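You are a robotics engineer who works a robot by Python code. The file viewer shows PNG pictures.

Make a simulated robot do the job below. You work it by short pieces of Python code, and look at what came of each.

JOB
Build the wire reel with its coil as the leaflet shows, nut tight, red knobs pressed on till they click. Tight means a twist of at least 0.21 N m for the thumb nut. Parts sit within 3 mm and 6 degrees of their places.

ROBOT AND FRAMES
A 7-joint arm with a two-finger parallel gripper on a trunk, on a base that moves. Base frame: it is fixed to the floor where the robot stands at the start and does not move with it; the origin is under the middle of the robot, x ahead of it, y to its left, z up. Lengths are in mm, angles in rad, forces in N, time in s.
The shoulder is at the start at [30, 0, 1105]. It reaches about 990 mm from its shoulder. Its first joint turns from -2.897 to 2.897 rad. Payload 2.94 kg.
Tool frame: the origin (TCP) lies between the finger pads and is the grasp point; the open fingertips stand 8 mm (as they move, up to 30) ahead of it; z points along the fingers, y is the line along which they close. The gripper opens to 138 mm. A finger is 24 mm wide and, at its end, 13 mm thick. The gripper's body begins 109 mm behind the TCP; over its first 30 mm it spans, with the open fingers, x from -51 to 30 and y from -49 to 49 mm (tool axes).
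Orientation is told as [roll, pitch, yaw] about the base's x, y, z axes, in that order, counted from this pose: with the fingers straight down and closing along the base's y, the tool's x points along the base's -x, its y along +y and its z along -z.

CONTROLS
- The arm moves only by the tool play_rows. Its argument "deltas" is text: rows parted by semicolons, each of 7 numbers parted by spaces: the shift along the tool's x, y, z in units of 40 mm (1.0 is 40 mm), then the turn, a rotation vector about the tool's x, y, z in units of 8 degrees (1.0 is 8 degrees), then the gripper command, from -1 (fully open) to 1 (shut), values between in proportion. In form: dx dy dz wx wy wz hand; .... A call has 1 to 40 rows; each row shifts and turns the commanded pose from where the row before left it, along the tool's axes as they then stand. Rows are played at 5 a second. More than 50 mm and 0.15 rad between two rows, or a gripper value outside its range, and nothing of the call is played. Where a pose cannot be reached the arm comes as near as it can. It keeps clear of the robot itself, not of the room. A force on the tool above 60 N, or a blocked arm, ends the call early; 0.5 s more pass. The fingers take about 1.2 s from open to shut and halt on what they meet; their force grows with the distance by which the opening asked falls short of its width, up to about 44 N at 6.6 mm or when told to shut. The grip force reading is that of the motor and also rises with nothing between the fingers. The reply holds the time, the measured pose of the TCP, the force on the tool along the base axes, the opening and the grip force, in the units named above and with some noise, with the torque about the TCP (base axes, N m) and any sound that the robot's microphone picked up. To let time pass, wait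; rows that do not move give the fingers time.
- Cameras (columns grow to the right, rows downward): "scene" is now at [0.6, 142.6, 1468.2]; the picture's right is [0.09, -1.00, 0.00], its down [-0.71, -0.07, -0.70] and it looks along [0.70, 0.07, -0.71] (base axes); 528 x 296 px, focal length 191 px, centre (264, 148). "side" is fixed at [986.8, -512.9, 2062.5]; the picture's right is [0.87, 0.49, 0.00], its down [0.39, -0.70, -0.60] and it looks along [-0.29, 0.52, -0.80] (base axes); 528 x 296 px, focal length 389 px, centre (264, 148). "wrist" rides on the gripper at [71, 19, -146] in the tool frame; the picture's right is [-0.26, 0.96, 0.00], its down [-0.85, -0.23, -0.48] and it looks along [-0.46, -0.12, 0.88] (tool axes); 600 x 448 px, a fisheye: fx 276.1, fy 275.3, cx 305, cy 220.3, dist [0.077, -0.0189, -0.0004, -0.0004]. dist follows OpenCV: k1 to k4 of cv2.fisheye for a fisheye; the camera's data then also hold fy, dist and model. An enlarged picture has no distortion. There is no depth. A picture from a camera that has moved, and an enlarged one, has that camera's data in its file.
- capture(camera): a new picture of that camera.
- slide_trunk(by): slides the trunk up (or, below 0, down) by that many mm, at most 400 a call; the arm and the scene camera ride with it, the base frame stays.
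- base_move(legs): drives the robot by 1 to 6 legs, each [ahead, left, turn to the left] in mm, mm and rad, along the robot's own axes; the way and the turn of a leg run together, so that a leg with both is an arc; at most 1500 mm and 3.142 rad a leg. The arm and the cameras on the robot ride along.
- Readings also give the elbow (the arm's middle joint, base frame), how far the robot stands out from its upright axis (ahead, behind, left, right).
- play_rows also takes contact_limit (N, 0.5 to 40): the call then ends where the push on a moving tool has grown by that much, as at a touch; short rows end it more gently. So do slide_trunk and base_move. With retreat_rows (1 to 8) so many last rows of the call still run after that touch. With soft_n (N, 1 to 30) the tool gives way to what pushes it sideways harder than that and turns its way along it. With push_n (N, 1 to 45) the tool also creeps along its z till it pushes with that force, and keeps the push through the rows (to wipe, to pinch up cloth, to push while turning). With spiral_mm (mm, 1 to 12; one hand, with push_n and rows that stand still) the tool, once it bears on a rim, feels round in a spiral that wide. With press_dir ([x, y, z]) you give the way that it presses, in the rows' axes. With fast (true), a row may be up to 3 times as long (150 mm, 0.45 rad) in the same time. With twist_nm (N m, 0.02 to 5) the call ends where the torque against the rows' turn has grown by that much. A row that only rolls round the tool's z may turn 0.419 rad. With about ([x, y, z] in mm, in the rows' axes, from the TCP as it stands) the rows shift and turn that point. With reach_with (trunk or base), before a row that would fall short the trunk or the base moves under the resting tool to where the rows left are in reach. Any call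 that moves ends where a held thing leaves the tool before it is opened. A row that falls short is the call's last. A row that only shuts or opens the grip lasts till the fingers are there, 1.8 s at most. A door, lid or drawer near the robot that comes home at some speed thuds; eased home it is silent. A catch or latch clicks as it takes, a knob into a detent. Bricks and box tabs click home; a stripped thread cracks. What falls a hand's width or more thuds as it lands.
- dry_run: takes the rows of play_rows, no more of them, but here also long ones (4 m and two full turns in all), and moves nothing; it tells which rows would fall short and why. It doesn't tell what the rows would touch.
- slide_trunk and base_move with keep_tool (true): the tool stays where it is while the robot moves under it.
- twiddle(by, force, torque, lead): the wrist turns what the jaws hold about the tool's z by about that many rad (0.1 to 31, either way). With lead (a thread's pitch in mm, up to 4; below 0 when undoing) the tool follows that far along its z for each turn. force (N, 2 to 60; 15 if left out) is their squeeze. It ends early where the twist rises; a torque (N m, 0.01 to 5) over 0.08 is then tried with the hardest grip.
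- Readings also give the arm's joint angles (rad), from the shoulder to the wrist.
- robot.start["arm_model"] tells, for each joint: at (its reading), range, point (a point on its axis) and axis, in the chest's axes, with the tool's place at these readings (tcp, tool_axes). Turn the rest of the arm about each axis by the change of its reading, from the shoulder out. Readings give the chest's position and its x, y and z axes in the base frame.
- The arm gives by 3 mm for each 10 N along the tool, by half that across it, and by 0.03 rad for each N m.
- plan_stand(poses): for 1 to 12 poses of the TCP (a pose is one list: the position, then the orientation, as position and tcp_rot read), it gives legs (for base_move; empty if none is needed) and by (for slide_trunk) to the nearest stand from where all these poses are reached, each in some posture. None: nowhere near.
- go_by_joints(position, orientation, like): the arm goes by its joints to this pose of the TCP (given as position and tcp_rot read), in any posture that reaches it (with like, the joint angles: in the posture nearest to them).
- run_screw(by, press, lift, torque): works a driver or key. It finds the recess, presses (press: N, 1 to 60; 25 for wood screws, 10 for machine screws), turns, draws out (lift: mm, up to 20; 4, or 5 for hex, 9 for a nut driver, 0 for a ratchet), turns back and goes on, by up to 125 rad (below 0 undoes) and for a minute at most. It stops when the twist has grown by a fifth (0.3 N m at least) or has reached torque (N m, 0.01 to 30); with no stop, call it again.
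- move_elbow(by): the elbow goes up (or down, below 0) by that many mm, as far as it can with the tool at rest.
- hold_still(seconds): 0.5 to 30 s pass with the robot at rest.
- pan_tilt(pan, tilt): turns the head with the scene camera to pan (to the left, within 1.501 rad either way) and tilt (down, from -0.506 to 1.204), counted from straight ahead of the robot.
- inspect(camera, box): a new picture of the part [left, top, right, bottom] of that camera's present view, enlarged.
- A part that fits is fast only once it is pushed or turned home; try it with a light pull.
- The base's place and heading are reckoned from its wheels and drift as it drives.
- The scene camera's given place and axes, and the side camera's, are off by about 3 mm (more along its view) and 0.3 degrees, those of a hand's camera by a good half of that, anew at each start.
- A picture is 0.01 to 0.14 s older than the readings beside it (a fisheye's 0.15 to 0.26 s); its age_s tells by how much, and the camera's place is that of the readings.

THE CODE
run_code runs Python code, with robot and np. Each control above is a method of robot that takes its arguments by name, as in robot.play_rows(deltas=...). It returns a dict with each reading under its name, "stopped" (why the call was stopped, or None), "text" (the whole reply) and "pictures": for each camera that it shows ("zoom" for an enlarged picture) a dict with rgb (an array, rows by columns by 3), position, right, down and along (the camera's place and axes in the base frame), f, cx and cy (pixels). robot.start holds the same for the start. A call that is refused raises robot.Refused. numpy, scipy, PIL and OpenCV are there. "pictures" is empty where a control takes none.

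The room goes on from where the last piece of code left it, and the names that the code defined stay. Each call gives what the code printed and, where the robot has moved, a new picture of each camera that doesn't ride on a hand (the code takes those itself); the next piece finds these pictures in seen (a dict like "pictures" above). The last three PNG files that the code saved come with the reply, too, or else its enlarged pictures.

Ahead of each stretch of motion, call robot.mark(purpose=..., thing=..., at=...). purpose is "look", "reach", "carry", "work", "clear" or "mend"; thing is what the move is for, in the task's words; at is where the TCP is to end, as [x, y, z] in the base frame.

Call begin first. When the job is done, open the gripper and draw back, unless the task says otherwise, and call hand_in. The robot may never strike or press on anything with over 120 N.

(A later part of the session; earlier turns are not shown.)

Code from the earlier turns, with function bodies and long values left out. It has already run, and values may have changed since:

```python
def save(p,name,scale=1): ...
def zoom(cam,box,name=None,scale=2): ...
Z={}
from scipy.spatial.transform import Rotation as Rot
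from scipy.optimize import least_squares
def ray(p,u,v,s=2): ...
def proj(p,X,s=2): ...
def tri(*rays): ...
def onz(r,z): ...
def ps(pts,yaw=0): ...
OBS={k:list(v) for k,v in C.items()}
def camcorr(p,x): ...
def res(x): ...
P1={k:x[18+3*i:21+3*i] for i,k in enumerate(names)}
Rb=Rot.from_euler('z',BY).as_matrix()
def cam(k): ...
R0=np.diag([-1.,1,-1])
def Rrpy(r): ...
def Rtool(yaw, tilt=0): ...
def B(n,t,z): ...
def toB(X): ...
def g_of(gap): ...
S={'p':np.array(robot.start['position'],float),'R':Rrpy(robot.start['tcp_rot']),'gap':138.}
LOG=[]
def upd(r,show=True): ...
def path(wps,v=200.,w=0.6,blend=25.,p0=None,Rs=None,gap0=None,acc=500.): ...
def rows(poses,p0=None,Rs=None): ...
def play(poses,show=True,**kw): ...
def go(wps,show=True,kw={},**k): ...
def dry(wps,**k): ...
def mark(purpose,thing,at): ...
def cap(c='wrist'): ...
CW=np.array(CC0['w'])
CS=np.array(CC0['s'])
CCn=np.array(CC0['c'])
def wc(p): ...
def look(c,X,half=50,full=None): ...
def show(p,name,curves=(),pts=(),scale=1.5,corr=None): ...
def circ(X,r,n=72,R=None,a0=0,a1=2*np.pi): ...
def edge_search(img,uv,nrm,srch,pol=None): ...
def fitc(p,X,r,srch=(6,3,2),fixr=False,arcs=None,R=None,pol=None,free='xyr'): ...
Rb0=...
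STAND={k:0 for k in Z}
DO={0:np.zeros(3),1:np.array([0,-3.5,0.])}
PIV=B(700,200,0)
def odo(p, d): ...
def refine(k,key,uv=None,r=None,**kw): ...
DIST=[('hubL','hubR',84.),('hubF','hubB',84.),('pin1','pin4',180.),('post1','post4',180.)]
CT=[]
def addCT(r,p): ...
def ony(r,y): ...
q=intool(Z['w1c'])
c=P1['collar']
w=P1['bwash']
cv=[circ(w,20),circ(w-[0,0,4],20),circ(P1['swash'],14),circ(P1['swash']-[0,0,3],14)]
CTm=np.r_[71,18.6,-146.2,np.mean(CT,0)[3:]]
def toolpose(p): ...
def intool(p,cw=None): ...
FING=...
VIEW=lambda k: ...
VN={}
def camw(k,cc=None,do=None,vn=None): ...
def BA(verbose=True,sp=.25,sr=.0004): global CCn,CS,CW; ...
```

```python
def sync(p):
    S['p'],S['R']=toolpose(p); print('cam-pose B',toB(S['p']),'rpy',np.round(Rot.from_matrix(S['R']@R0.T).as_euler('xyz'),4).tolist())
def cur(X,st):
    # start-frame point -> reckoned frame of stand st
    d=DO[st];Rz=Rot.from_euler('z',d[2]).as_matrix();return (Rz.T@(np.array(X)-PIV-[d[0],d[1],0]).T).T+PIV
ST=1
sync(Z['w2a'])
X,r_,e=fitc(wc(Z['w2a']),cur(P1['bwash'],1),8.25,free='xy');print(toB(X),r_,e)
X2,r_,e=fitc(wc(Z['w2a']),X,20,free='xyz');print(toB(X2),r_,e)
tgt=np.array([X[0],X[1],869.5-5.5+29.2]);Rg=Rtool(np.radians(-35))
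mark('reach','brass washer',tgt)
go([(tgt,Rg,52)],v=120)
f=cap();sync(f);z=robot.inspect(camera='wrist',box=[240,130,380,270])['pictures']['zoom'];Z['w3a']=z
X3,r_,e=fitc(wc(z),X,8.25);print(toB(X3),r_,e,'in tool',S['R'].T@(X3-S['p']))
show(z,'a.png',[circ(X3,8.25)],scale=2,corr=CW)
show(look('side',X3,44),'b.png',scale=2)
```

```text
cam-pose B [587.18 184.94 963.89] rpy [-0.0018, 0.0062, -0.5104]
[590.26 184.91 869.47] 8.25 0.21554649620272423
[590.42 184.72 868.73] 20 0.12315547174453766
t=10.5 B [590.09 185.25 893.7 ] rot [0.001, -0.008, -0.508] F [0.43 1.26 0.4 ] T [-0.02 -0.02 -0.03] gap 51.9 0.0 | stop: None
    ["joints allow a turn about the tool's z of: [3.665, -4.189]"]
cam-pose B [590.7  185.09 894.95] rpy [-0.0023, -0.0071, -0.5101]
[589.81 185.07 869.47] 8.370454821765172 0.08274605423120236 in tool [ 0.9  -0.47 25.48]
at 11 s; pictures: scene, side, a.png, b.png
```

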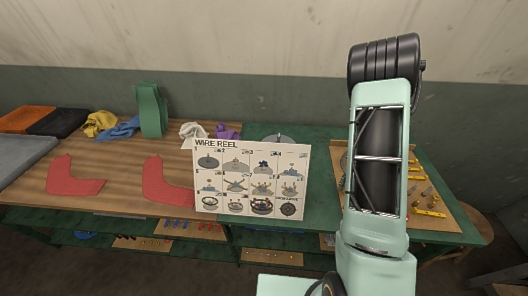

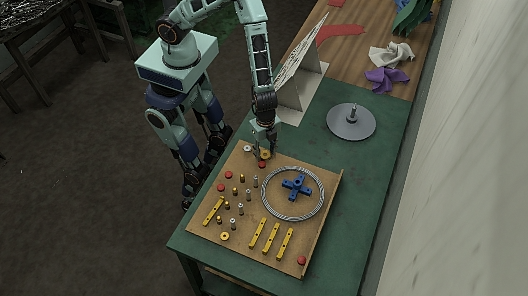

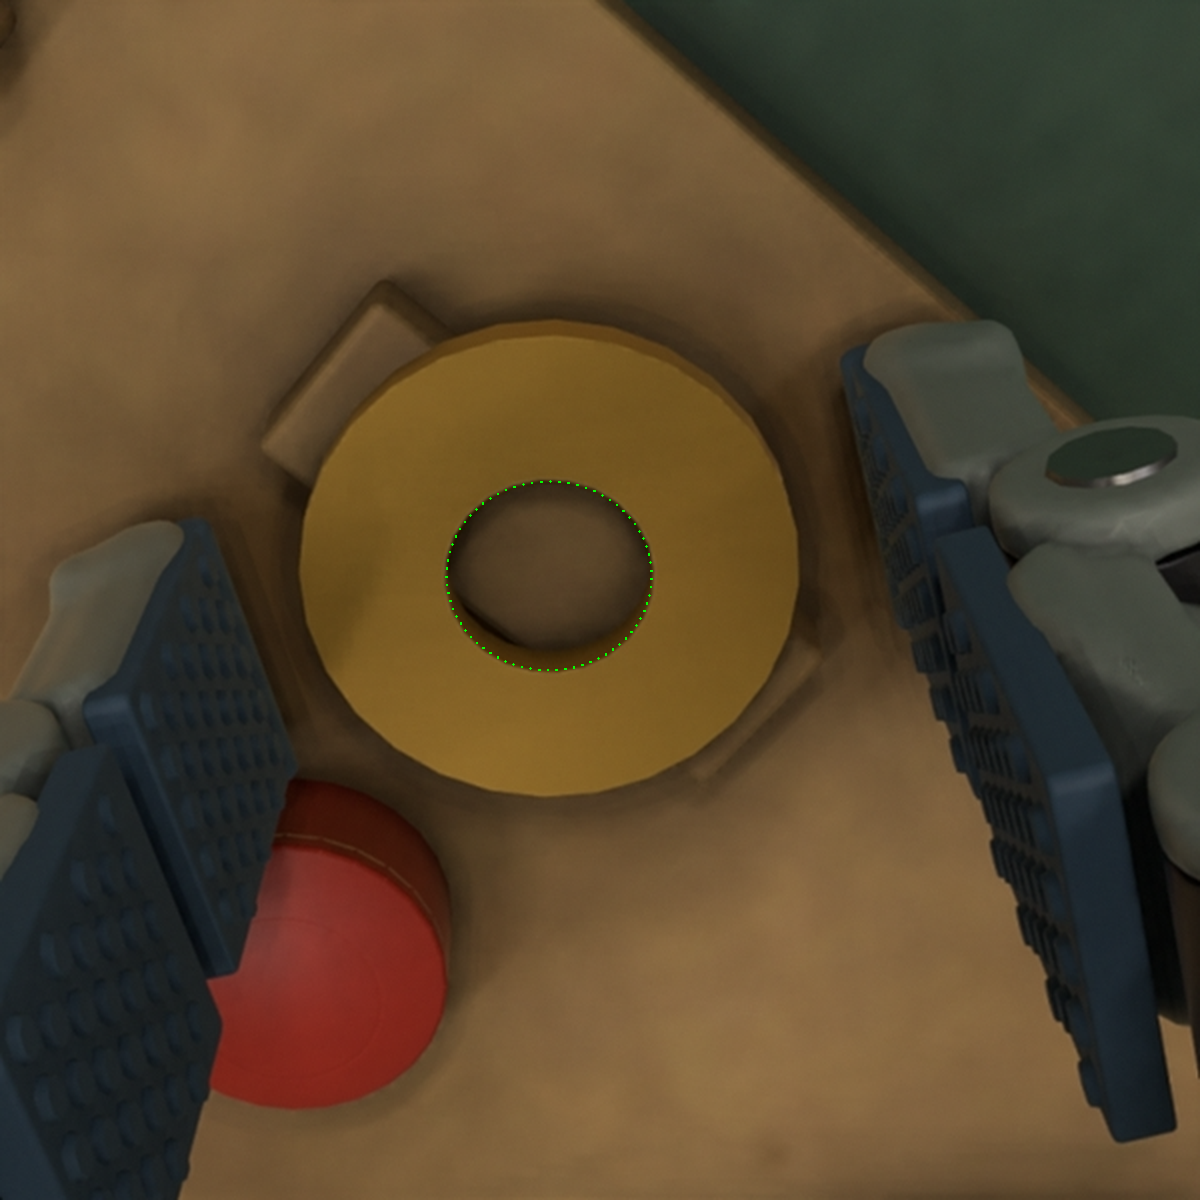

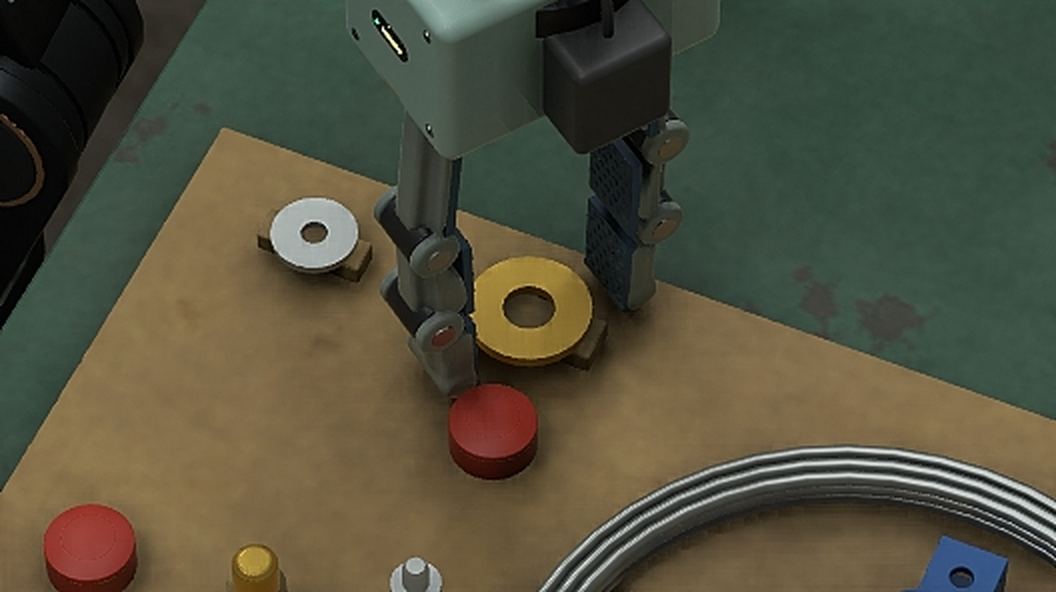

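```python
for key in ['w2a','w3a']:
    q=wc(Z[key]);o,R=toolpose(Z[key])
    for arcs in [None,[(-130,70)]]:
        X4,r_,e=fitc(q,X3,20,free='xyz',srch=(4,2,1.5),arcs=arcs);print(key,toB(X4),e,R.T@(X4-o))
    X4,r_,e=fitc(q,X3,8.25,free='xyz',srch=(4,2,1.5));print(key,'in',toB(X4),e,R.T@(X4-o))
q=intool(Z['w3a'])
for uv,y in [((208,522),-26),((296,768),-26),((841,358),26)]: print(ony(ray(q,*uv),y),onz(ray(q,*uv),28.4))
```

```text
w2a [590.42 184.72 868.74] 0.1111288894122414 [-3.37  1.86 95.13]
w2a [590.49 184.63 868.48] 0.09023603901483401 [-3.49  1.83 95.39]
w2a in [589.92 185.29 871.14] 0.056138728711686965 [-2.62  2.03 92.74]
w3a [589.66 185.23 869.96] 0.15814794085567288 [ 1.11 -0.42 24.98]
w3a [589.64 185.25 870.  ] 0.0742794559652094 [ 1.14 -0.42 24.94]
w3a in [589.13 185.88 871.88] 0.0807892188087177 [ 1.9  -0.2  23.06]
[ 11.86 -26.    27.72] [ 11.63 -26.18  28.4 ]
[-11.05 -26.    27.16] [-11.64 -26.32  28.4 ]
[12.03 26.   27.56] [11.74 26.04 28.4 ]
at 11 s; pictures: none, as the robot has not moved
```

```python
CMD={'p':B(589.08,184.97,894.31),'R':Rg@(Rot.from_euler('xyz',[-0.0018,0.0062,-0.5104]).as_matrix()@R0).T@Rg}
def rows(poses,p0=None,Rs=None):
    p=CMD['p'] if p0 is None else p0;R=CMD['R'] if Rs is None else Rs;out=[]
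    for q,Q,g in poses:
        d=R.T@(q-p)/40;wv=Rot.from_matrix(R.T@Q).as_rotvec()/np.radians(8)
        out.append(' '.join('%.5f'%a for a in [*d,*wv,g_of(g)]));p,R=q,Q
    return '; '.join(out)
def play(poses,show=True,**kw):
    assert len(poses)<=40,len(poses)
    r=robot.play_rows(deltas=rows(poses),**kw);S['gap']=poses[-1][2]
    upd(r,show);CMD['p'],CMD['R']=poses[-1][0].copy(),poses[-1][1].copy()
    if show: print('    err vs cmd',toB(S['p']-CMD['p']),np.round(Rb.T@Rot.from_matrix(S['R']@CMD['R'].T).as_rotvec()*1000,0))
    return r
def cpath(wps,**k): return path(wps,p0=CMD['p'],Rs=CMD['R'],**k)
def go(wps,show=True,kw={},**k): return play(cpath(wps,**k),show,**kw)
def dry(wps,**k):
    ps=cpath(wps,**k); r=robot.dry_run(deltas=rows(ps)); print(len(ps),r['text'])
def still(gap,n=1,d=(0,0,0)): return [(CMD['p']+np.array(d),CMD['R'],gap)]*n
SP=cur(P1['stud'],1);print(toB(SP))
p1=CMD['p']+[0,0,-1.5]
play([(p1,CMD['R'],45),(p1,CMD['R'],40),(p1,CMD['R'],36.5),(p1,CMD['R'],36.5)])
dry([(p1+[0,0,70],None,None),(B(760,280,1000),None,None),(SP+[0,0,55],Rtool(0),None)])
```

```text
[840.13 485.73 961.75]
t=11.7 B [590.01 185.46 893.1 ] rot [0.001, -0.008, -0.508] F [-0.61 -0.04  0.3 ] T [-0.01 -0.02  0.01] gap 39.1 12.0 | stop: None
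    ['mean force: [-0.12, 0.25, -0.03]', "joints allow a turn about the tool's z of: [3.665, -4.189]"]
    err vs cmd [0.93 0.49 0.29] [-2. -1.  1.]
15 every row is in reach
at 12 s; pictures: scene, side
```

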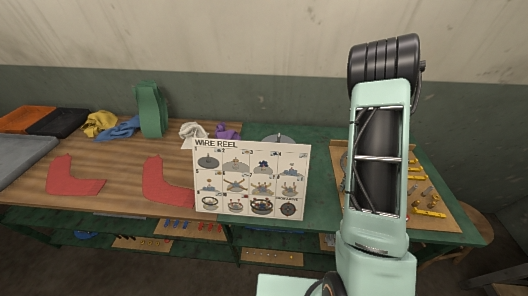

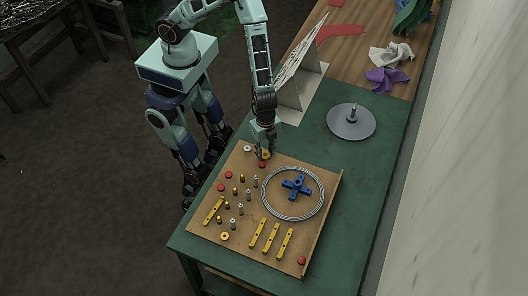

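```python
mark('carry','brass washer',SP+[0,0,-44])
go([(p1+[0,0,70],None,None),(B(770,290,1010),Rtool(np.radians(-15)),None),(SP+[0,0,48],Rtool(0),None)])
print(S['r']['text'])
f=cap();sync(f);z=robot.inspect(camera='wrist',box=[240,110,380,250])['pictures']['zoom'];Z['w4a']=z
c=cur(P1['collar'],1)
show(z,'a.png',[circ(c,22),circ(SP,4)],scale=2,corr=CW)
Z['s4']=look('side',SP,44);show(Z['s4'],'b.png',scale=2)
show(f,'c.png',scale=1.5)
```

```text
t=15.4 B [ 842.69  483.9  1009.8 ] rot [0.002, 0.0, 0.1] F [-0.5   0.05 -0.3 ] T [0.01 0.01 0.01] gap 39.1 13.1 | stop: None
    ["joints allow a turn about the tool's z of: [2.967, -3.142]"]
    err vs cmd [ 2.55 -1.83  0.05] [ 2. -0. -1.]
clock: 15.4
position: [789.6, 566.4, 1009.8]
tcp_rot: [0.002, 0.0, 0.1]
contact_force: [-0.5, 0.0, -0.3]
torque: [0.01, 0.01, 0.01]
finger_gap: 39.1
grasp_force: 13.1
joint angles: [-0.311, 1.189, -0.41, 0.625, 0.391, 1.372, 0.07]
elbow: [446.1, 494.8, 1318.2]
joints allow a turn about the tool's z of: [2.967, -3.142]
trunk travel left (down, up): [-433.0, 20.0]
robot x, y, heading: [93.0, 365.3, 0.1]
stands out: [762.0, 283.0, 283.0, 283.0]
chest position: [95.0, 364.3, 1212.9]
chest axes: [[0.9949, 0.1007, 0.0], [-0.1007, 0.9949, 0.0], [0.0, 0.0, 1.0]]
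head pan, tilt: [0.093, 0.794]
cam-pose B [ 842.75  483.53 1010.43] rpy [0.0022, -0.0009, 0.0991]
at 15 s; pictures: scene, side, a.png, b.png, c.png
```

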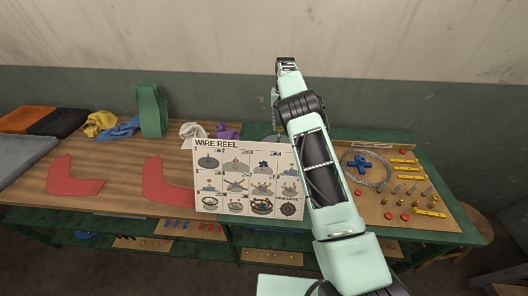

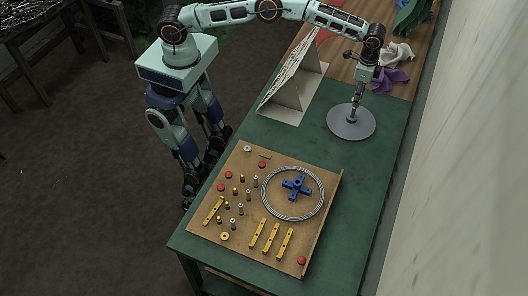

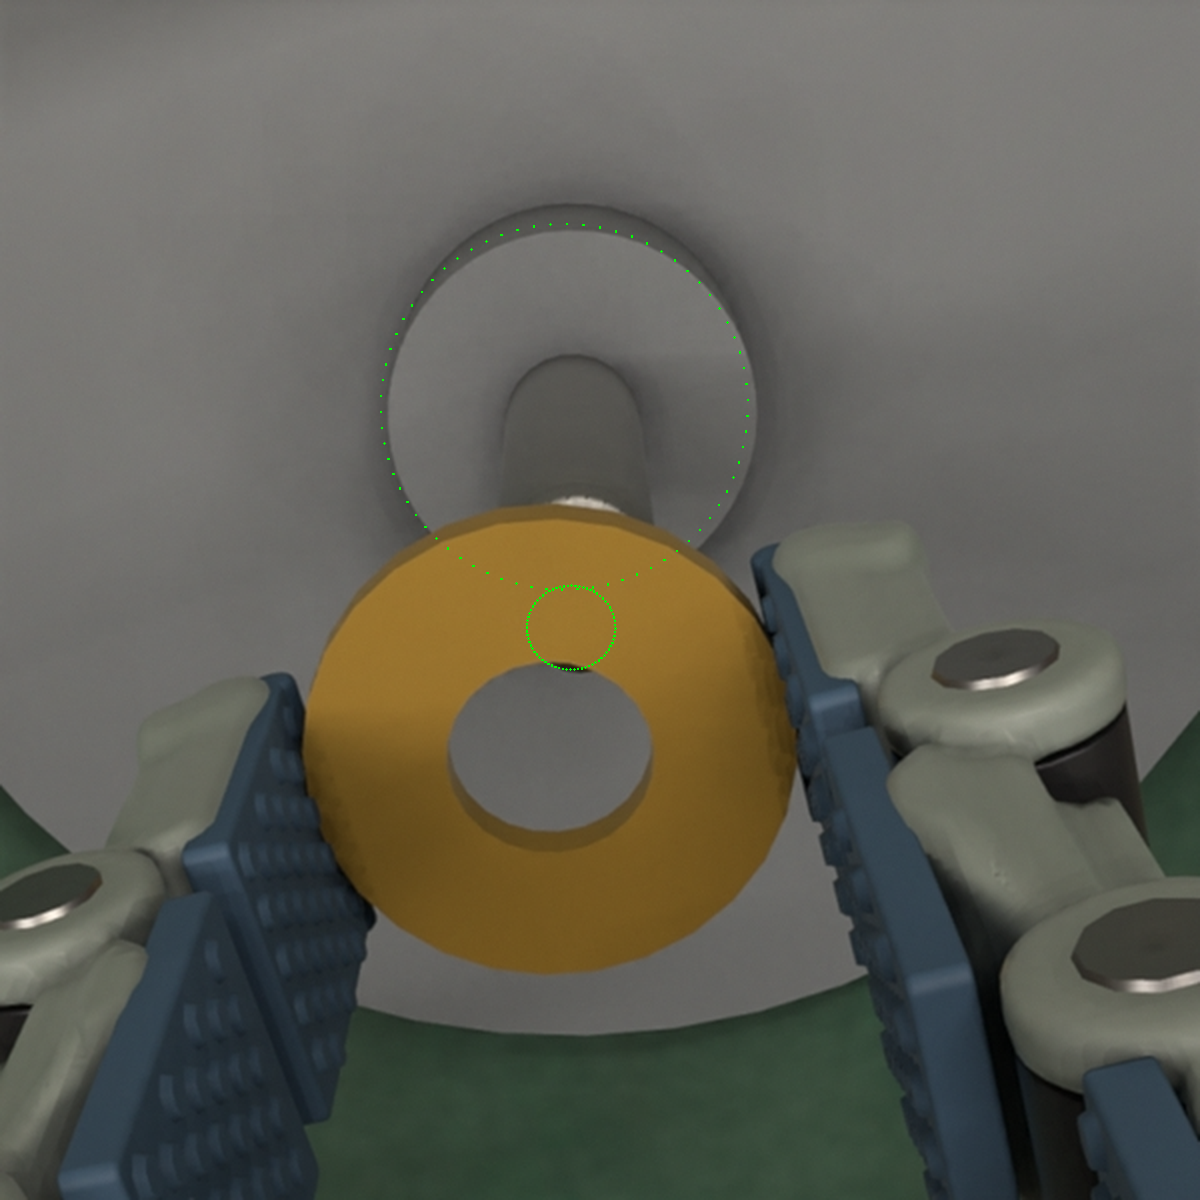

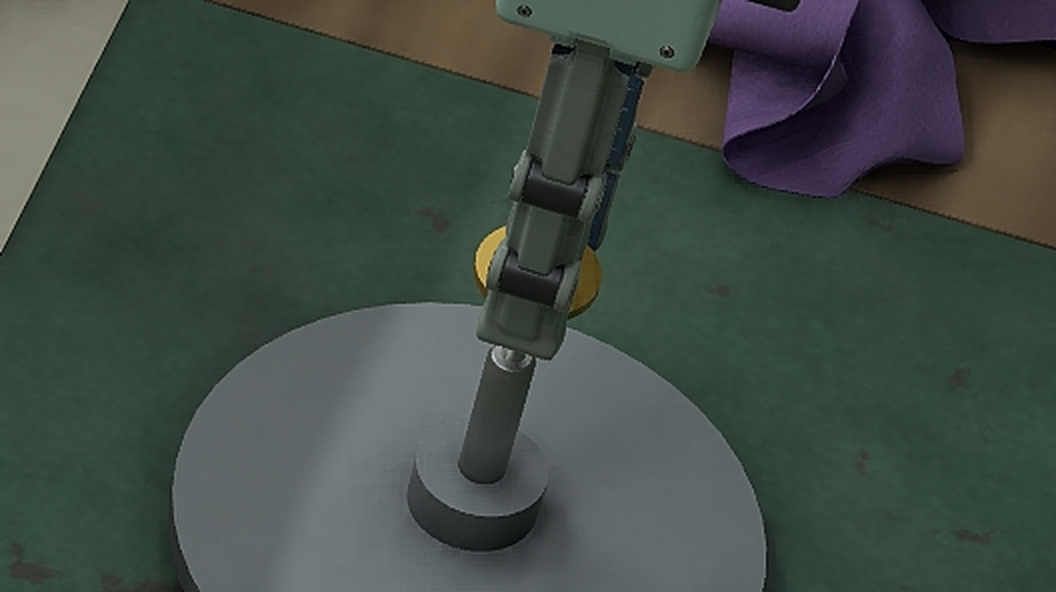

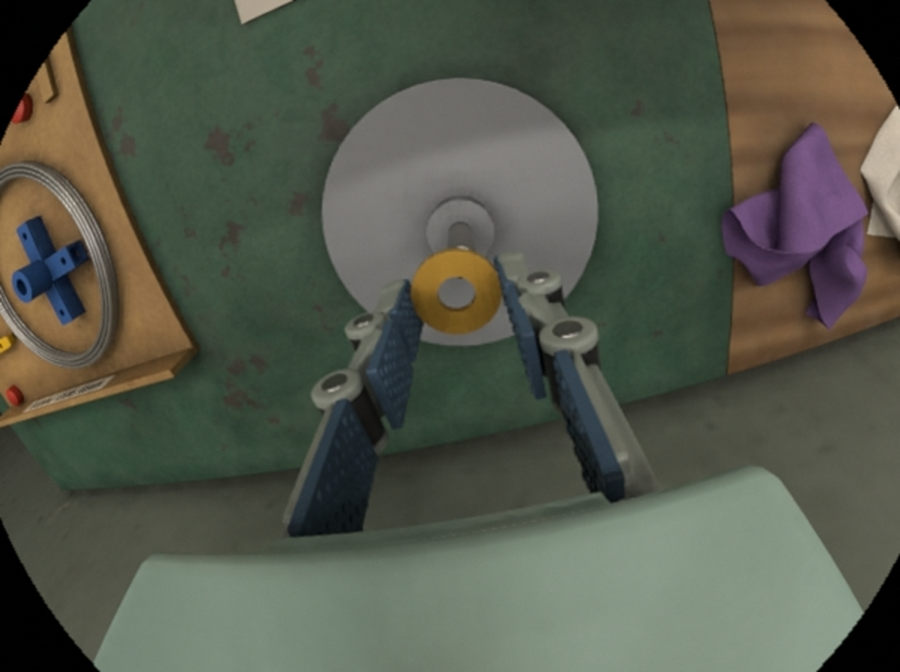

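```python
Z['w4b']=look('wrist',cur(P1['hub'],1)-[0,0,20],40,f)
q=wc(z);o,R=toolpose(z)
Xc,r_,e=fitc(q,c,22,srch=(8,4,2),arcs=[(60,310)]);print('collar',toB(Xc),r_,e)
Xc2,r_,e=fitc(q,Xc,22,free='xyz',srch=(3,2),arcs=[(60,310)]);print('collar',toB(Xc2),r_,e)
Xw,r_,e=fitc(q,o+R@[1,0,25],20,free='xyz',srch=(6,3,1.5),arcs=[(-70,70),(130,240)]);print('washer',toB(Xw),r_,e,R.T@(Xw-o))
Xi,r_,e=fitc(q,Xw,8.35,srch=(3,1.5));print('washer in',toB(Xi),r_,e)
Xs,r_,e=fitc(q,Xc,8,srch=(3,2),arcs=[(100,280)]);print('spindle foot',toB(Xs),r_,e)
show(q,'a.png',[circ(Xc,22),circ(Xw,20),circ(Xi,8.35),circ(Xs,r_),circ(Xc+[0,0,74.6],4),circ(Xc+[0,0,54],8)],scale=2)
show(Z['w4b'],'b.png',pts=[cur(P1[k],1) for k in['hub','hubL','hubR','hubF','hubB']],scale=2,corr=CW)
```

```text
collar [841.18 486.42 887.17] 22.136975182701814 0.058253444794876506
collar [840.77 486.51 888.77] 22 0.07483110123951742
washer [841.92 483.2  985.98] 20 0.12058376060878512 [ 0.85 -0.39 24.44]
washer in [841.95 483.19 985.98] 8.380383471951179 0.07216020738421207
spindle foot [841.06 486.14 887.17] 7.891477189111897 0.39142847594223384
at 15 s; pictures: a.png, b.png
```

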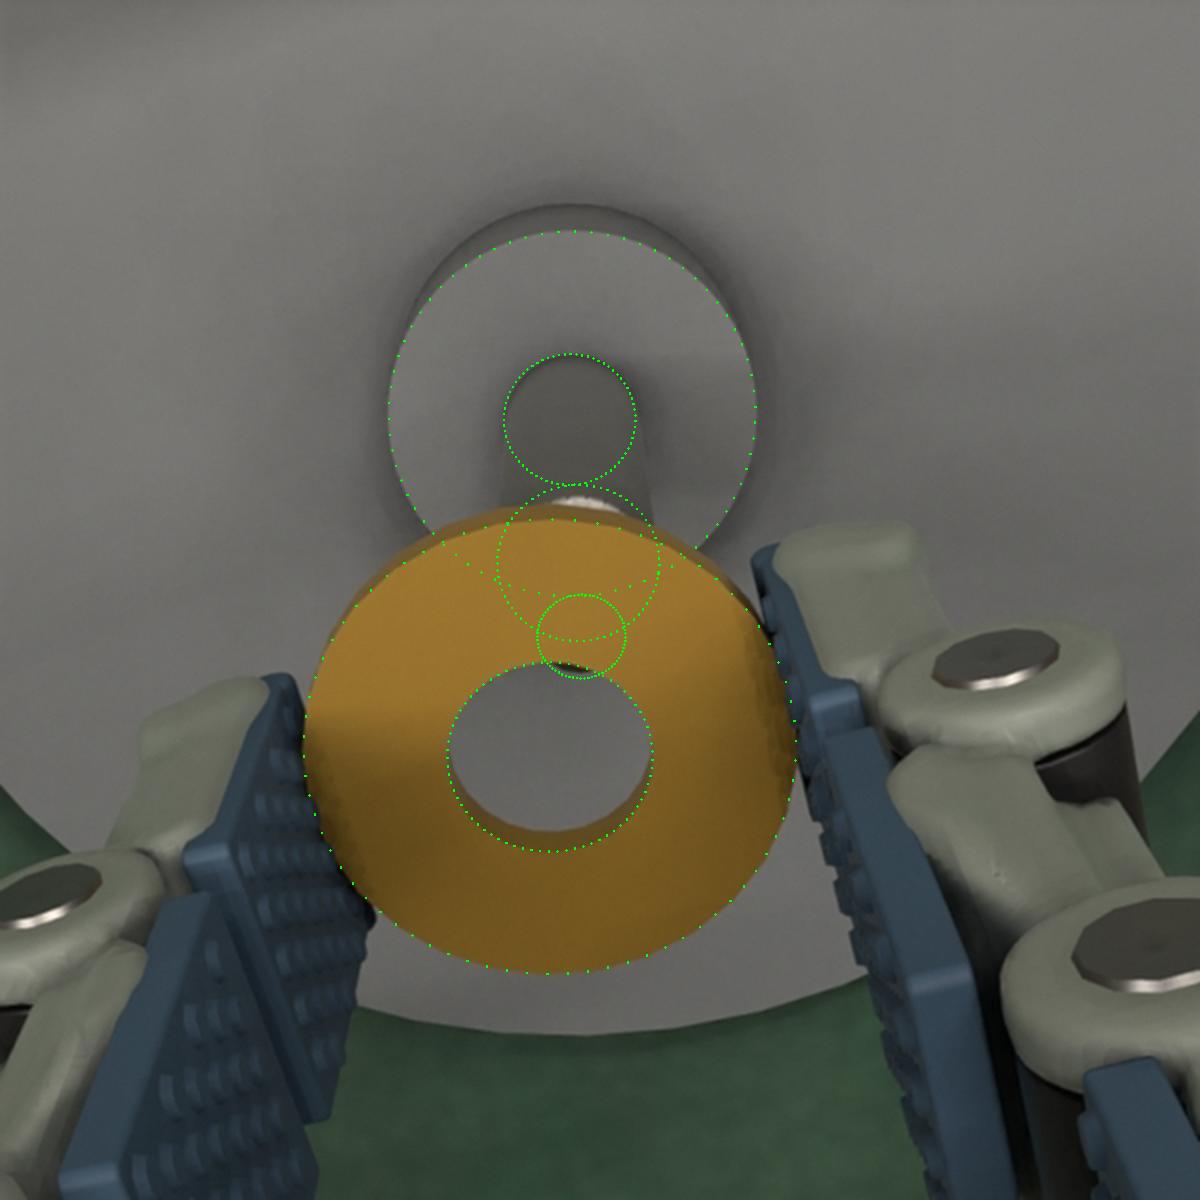

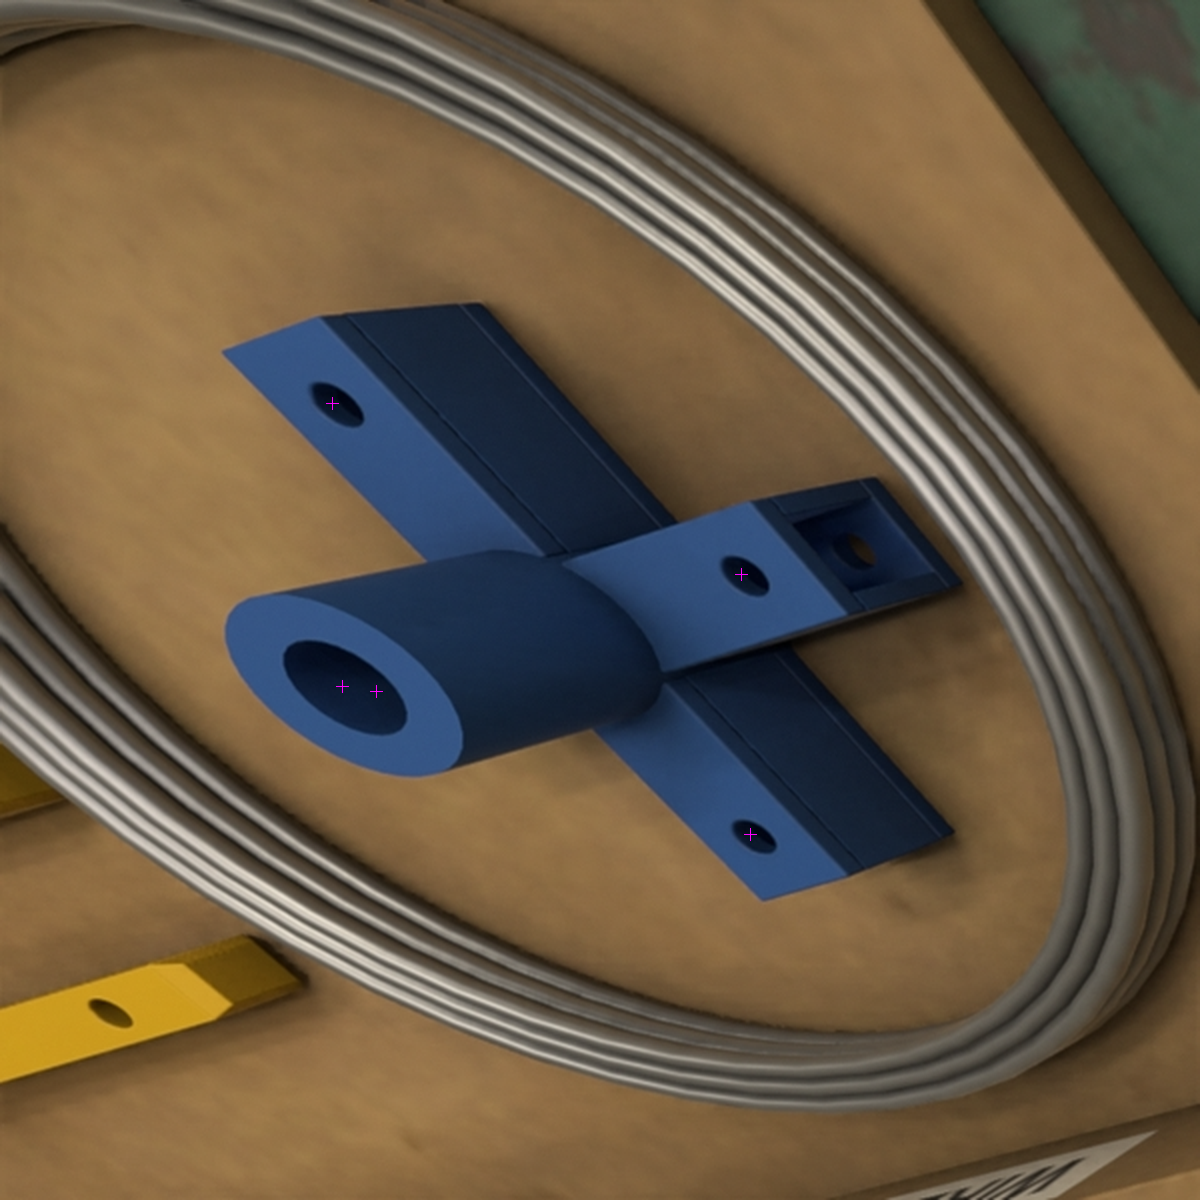

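```python
STAND.update({k:1 for k in Z if k[:2] in('w3','w4')})
OBS['collar'].append(('w4a',*proj(q,Xc)[0]))
OBS['bwash'].append(('w3a',*proj(wc(Z['w3a']),X3)[0]))
for k,uv in {'hub':(345,688),'hubF':(337,405),'hubL':(745,576),'hubB':(754,836),'a3i':(111,1013)}.items(): OBS[k].append(refine(k,'w4b',uv,srch=(3,2))[0])
d=B(-1.0,3.2,0)
p=CMD['p']+d
go([(p+[0,0,-12],None,None),(p+[0,0,-37],None,None)],v=100,blend=8)
f=cap();sync(f);z=robot.inspect(camera='wrist',box=[260,140,350,230])['pictures']['zoom'];Z['w5a']=z
q=wc(z);o,R=toolpose(z)
Xw,r_,e=fitc(q,o+R@[.85,-.39,24.44],8.37,free='xy',srch=(4,2,1.5),arcs=[(80,280)]);print('washer',toB(Xw),r_,e,R.T@(Xw-o))
Xc,r_,e=fitc(q,B(840.9,486.4,888),22,srch=(8,4,2),arcs=[(120,250)],free='xy');print('collar',toB(Xc),r_,e)
show(q,'a.png',[circ(Xc,22),circ(Xw,20),circ(Xw,8.37),circ(Xc+[0,0,74.6],4),circ(Xc+[0,0,74.6],3),circ(Xc+[0,0,54],8)],scale=2)
```

```text
t=16.5 B [840.03 488.49 972.3 ] rot [0.002, 0.002, 0.1] F [ 0.69 -0.17 -1.1 ] T [ 0.02  0.01 -0.02] gap 39.1 11.9 | stop: None
    ["joints allow a turn about the tool's z of: [2.967, -3.316]"]
    err vs cmd [ 0.9  -0.44 -0.45] [ 2.  2. -1.]
cam-pose B [839.88 489.12 971.88] rpy [0.0012, 0.0014, 0.0996]
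washer [839.05 488.77 947.44] 8.37 0.11135932113985478 [ 0.79 -0.38 24.44]
collar [840.19 486.   888.  ] 22 0.9148723825521892
at 16 s; pictures: scene, side, a.png
```

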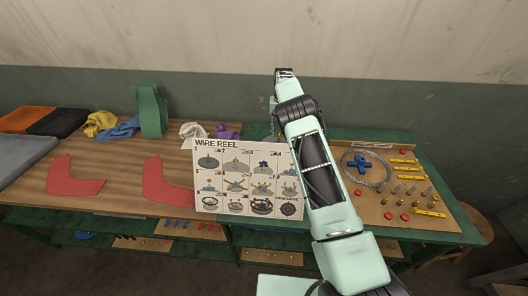

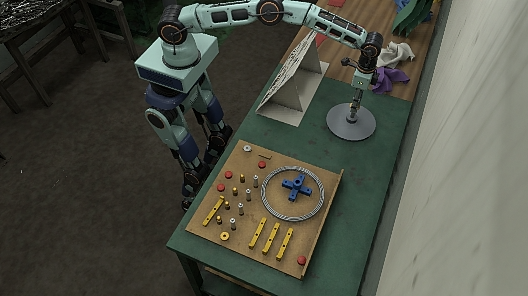

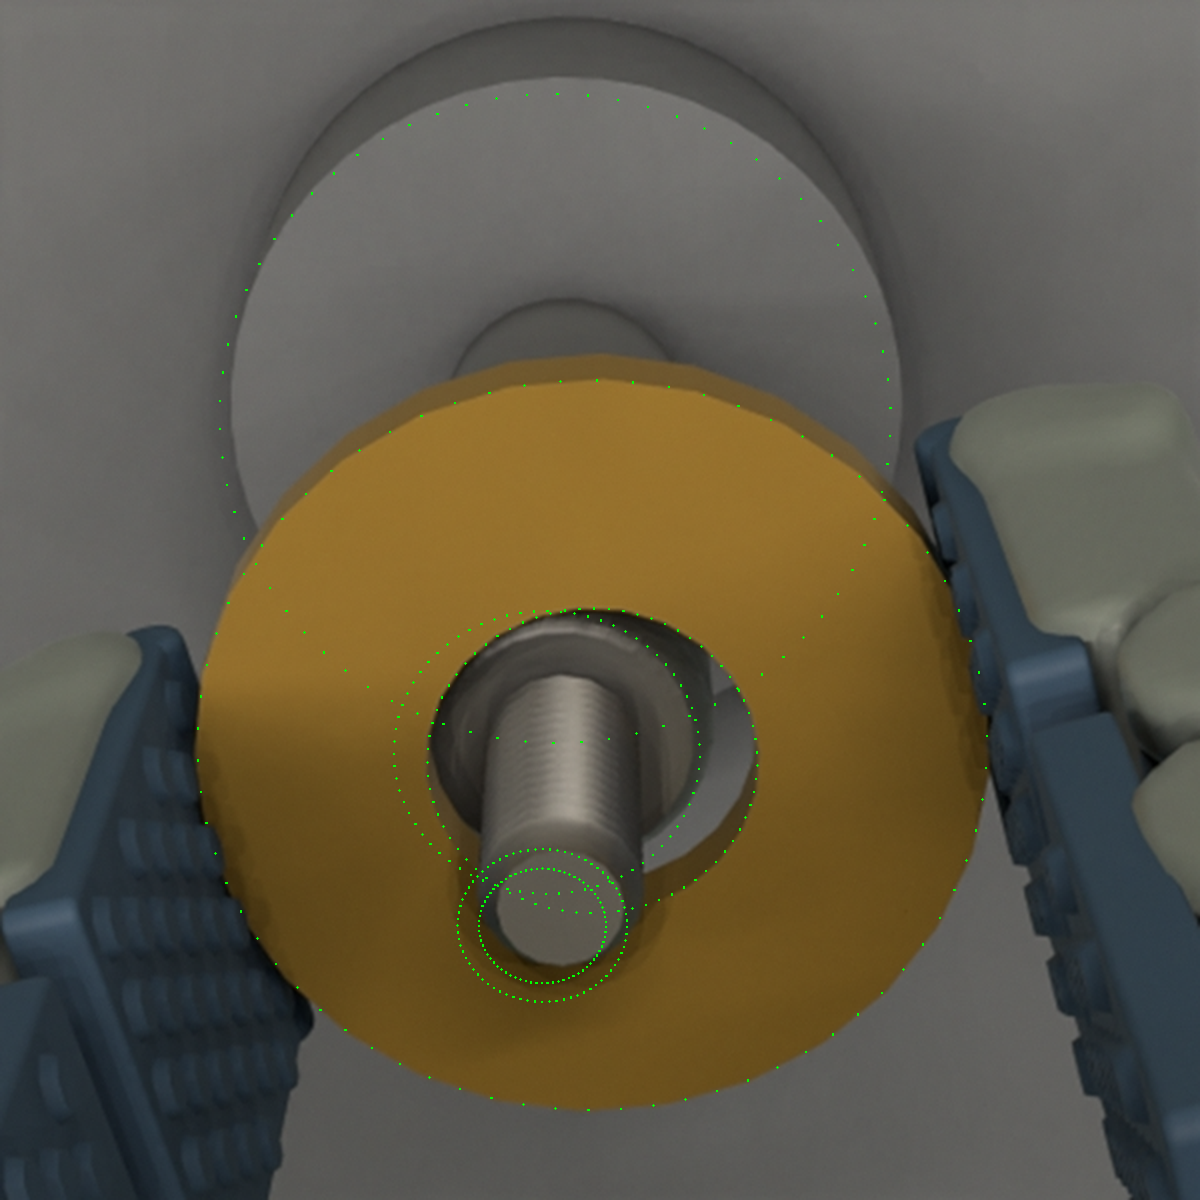

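```python
X0=onz(ray(q,567,410),888)
Xc,r_,e=fitc(q,X0,22,srch=(6,3,2),arcs=[(95,275)],free='xyz');print('collar',toB(Xc),r_,e)
Xc1,r_,e=fitc(q,X0,22,srch=(6,3,2),arcs=[(95,275)],free='xy');print('collar',toB(Xc1),r_,e)
for zz in (961,962,963): 
    Xs,r_,e=fitc(q,onz(ray(q,560,908),zz),3,srch=(3,2));print('stud',toB(Xs),r_,e)
show(q,'a.png',[circ(Xc,22),circ(Xs,r_),circ(Xc+[0,0,54],8),circ(Xc+[0,0,55],7),circ(Xc+[0,0,55],4),circ(Xc,8)],scale=2)
```

```text
collar [839.51 486.95 887.47] 22 0.06578324766716363
collar [839.41 486.99 888.  ] 22 0.12883852034080373
stud [840.22 486.85 961.  ] 2.998438338136572 0.12249088045189832
stud [839.77 486.99 962.  ] 2.9787480875977232 0.11449781755931338
stud [839.31 487.12 963.  ] 2.95971969186171 0.11338831271847036
at 16 s; pictures: a.png
```

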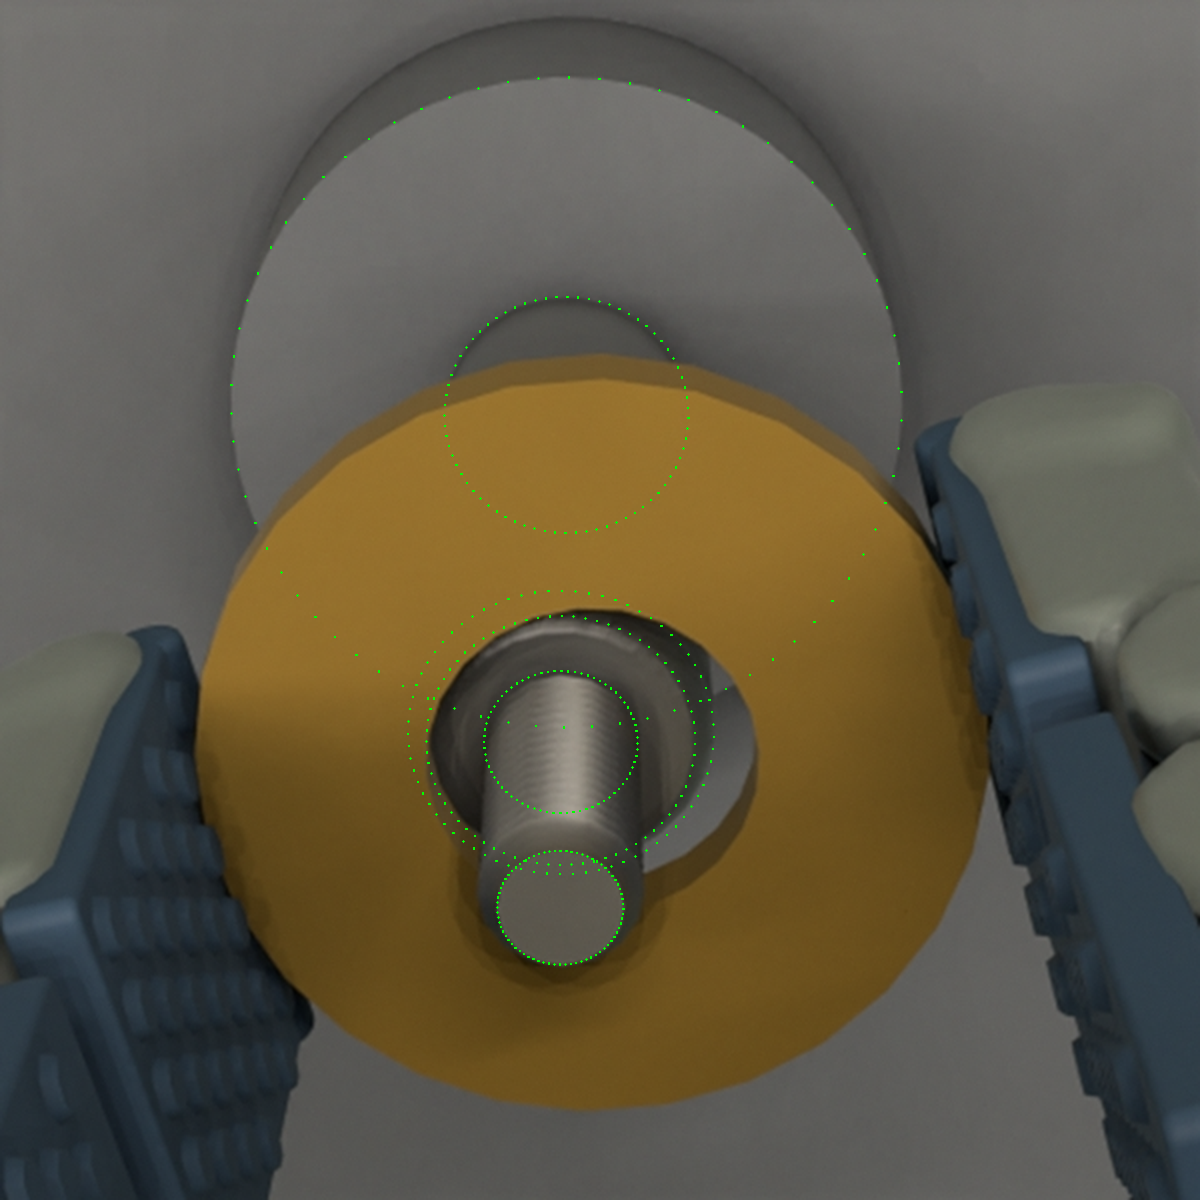

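```python
STAND['w5a']=1
OBS['collar'].append(('w5a',*proj(q,Xc)[0]));OBS['stud'].append(('w5a',*proj(q,Xs)[0]))
p=CMD['p']+B(0.5,-1.7,0)
def line(p0,p1,step,gap=None,R=None):
    n=max(int(np.ceil(np.linalg.norm(np.array(p1)-p0)/step)),1)
    return [(p0+(np.array(p1)-p0)*(i+1)/n,CMD['R'] if R is None else R,S['gap'] if gap is None else gap) for i in range(n)]
ps=[(p,CMD['R'],S['gap'])]+line(p,p+[0,0,-6],2)+line(p+[0,0,-6],p+[0,0,-55],5)
r=play(ps,contact_limit=6)
f=cap();sync(f);z=robot.inspect(camera='wrist',box=[240,130,380,270])['pictures']['zoom'];show(z,'a.png',scale=1.5)
show(look('side',SP-[0,0,60],44),'b.png',scale=2)
```

```text
t=19.7 B [840.09 487.08 919.4 ] rot [0.001, -0.006, 0.099] F [ 0.66 -0.47  4.2 ] T [-0.1  -0.05  0.01] gap 39.1 12.5 | stop: None
    ["joints allow a turn about the tool's z of: [2.967, -3.316]"]
    err vs cmd [ 0.46 -0.15  1.65] [ 1. -6. -2.]
cam-pose B [840.91 487.52 919.78] rpy [-0.0, -0.0053, 0.0996]
at 20 s; pictures: scene, side, a.png, b.png
```

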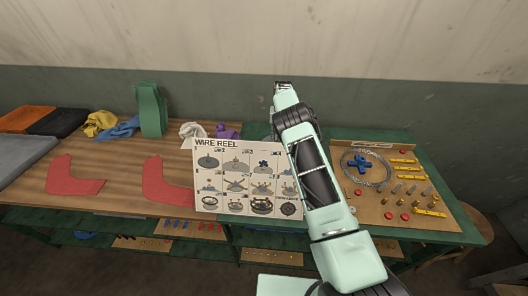

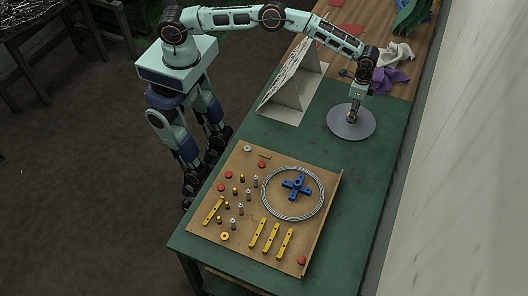

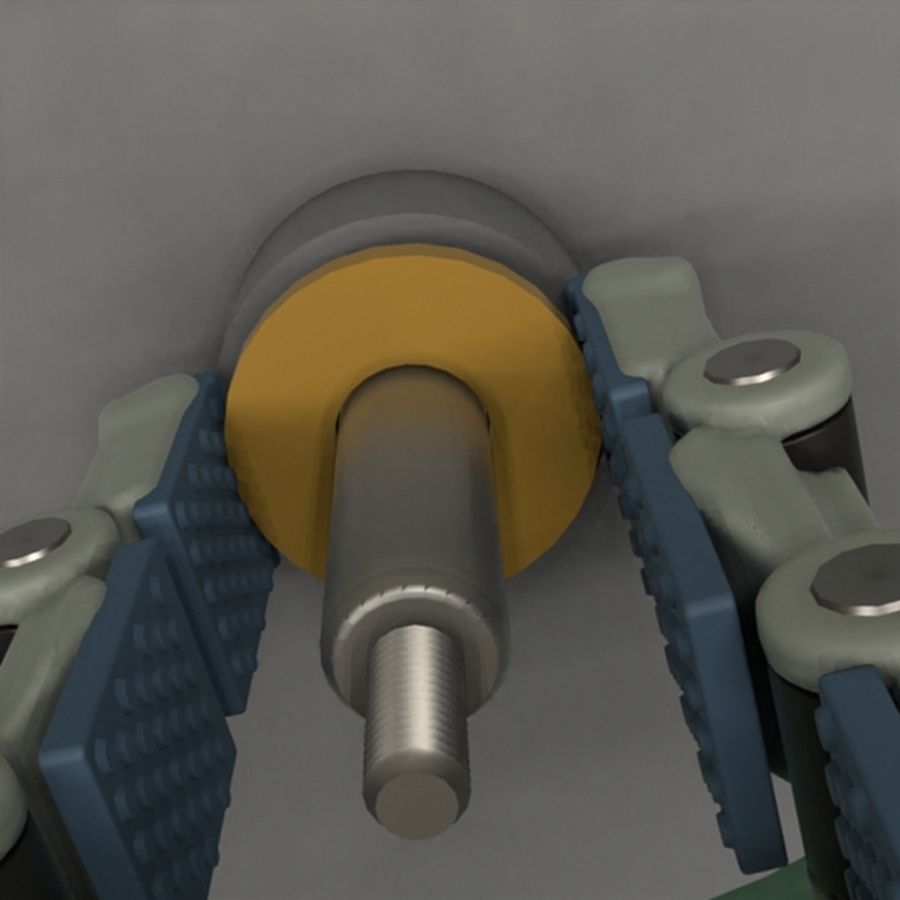

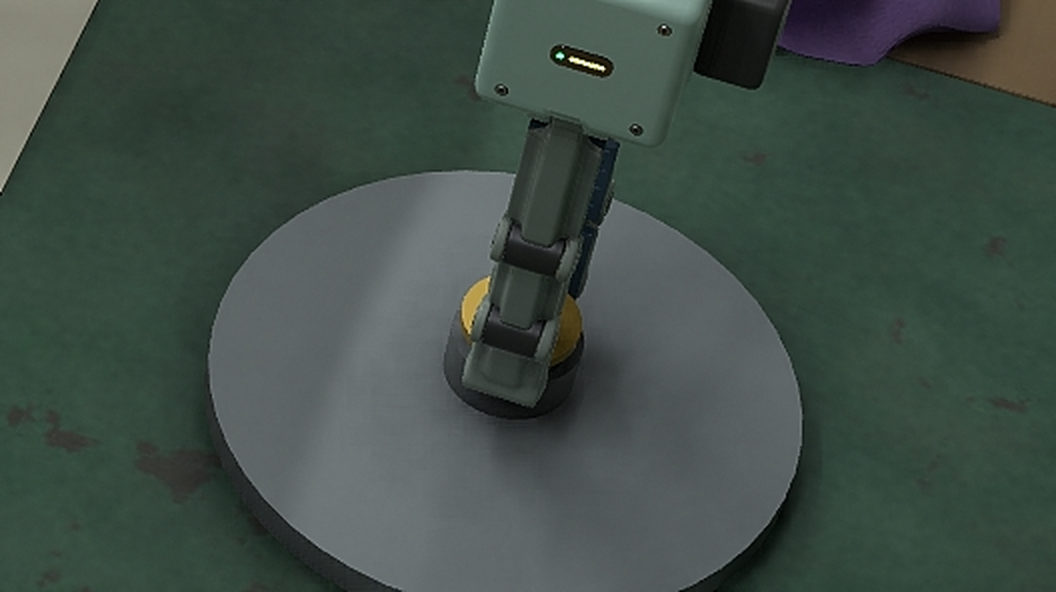

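```python
mark('clear','brass washer',CMD['p']+[0,0,90])
p=CMD['p'].copy()
H=cur(P1['hub'],1);Rh=Rtool(np.radians(-45))
ps=[(p+[0,0,1],CMD['R'],43),(p+[0,0,1.5],CMD['R'],50)]
ps+=path([(p+[0,0,45],None,50)],p0=ps[-1][0],Rs=CMD['R'],gap0=50)[:0]
play(ps+path([(p+[0,0,90],None,50)],p0=ps[-1][0],Rs=CMD['R'],gap0=50))
f=cap();z=robot.inspect(camera='wrist',box=[250,100,370,220])['pictures']['zoom'];Z['w6a']=z;show(z,'a.png',scale=1.5)
mark('reach','blue hub',H+[0,0,5])
go([(B(800,260,1010),None,None),(H+[0,0,48],Rh,48)])
f=cap();sync(f);z=robot.inspect(camera='wrist',box=[220,110,400,290])['pictures']['zoom'];Z['w7a']=z
show(z,'b.png',pts=[cur(P1[k],1) for k in['hub','hubL','hubR','hubF','hubB']],scale=2,corr=CW)
```

```text
t=21.6 B [ 842.25  487.56 1006.1 ] rot [0.002, 0.003, 0.099] F [ 0.61  0.04 -0.3 ] T [-0.03  0.01  0.01] gap 50.5 0.0 | stop: None
    ["joints allow a turn about the tool's z of: [2.967, -3.142]"]
    err vs cmd [ 2.62  0.34 -1.65] [ 2.  3. -2.]
t=25.2 B [752.48  96.62 955.8 ] rot [-0.002, 0.003, -0.685] F [ 0.32 -0.84  0.3 ] T [ 0.05 -0.01  0.01] gap 48.3 0.0 | stop: None
    ["joints allow a turn about the tool's z of: [3.142, -3.665]"]
    err vs cmd [ 0.99 -0.34  0.07] [ 1.  4. -1.]
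cam-pose B [753.02  96.32 956.56] rpy [-0.0023, 0.004, -0.6881]
at 25 s; pictures: scene, side, a.png, b.png
```

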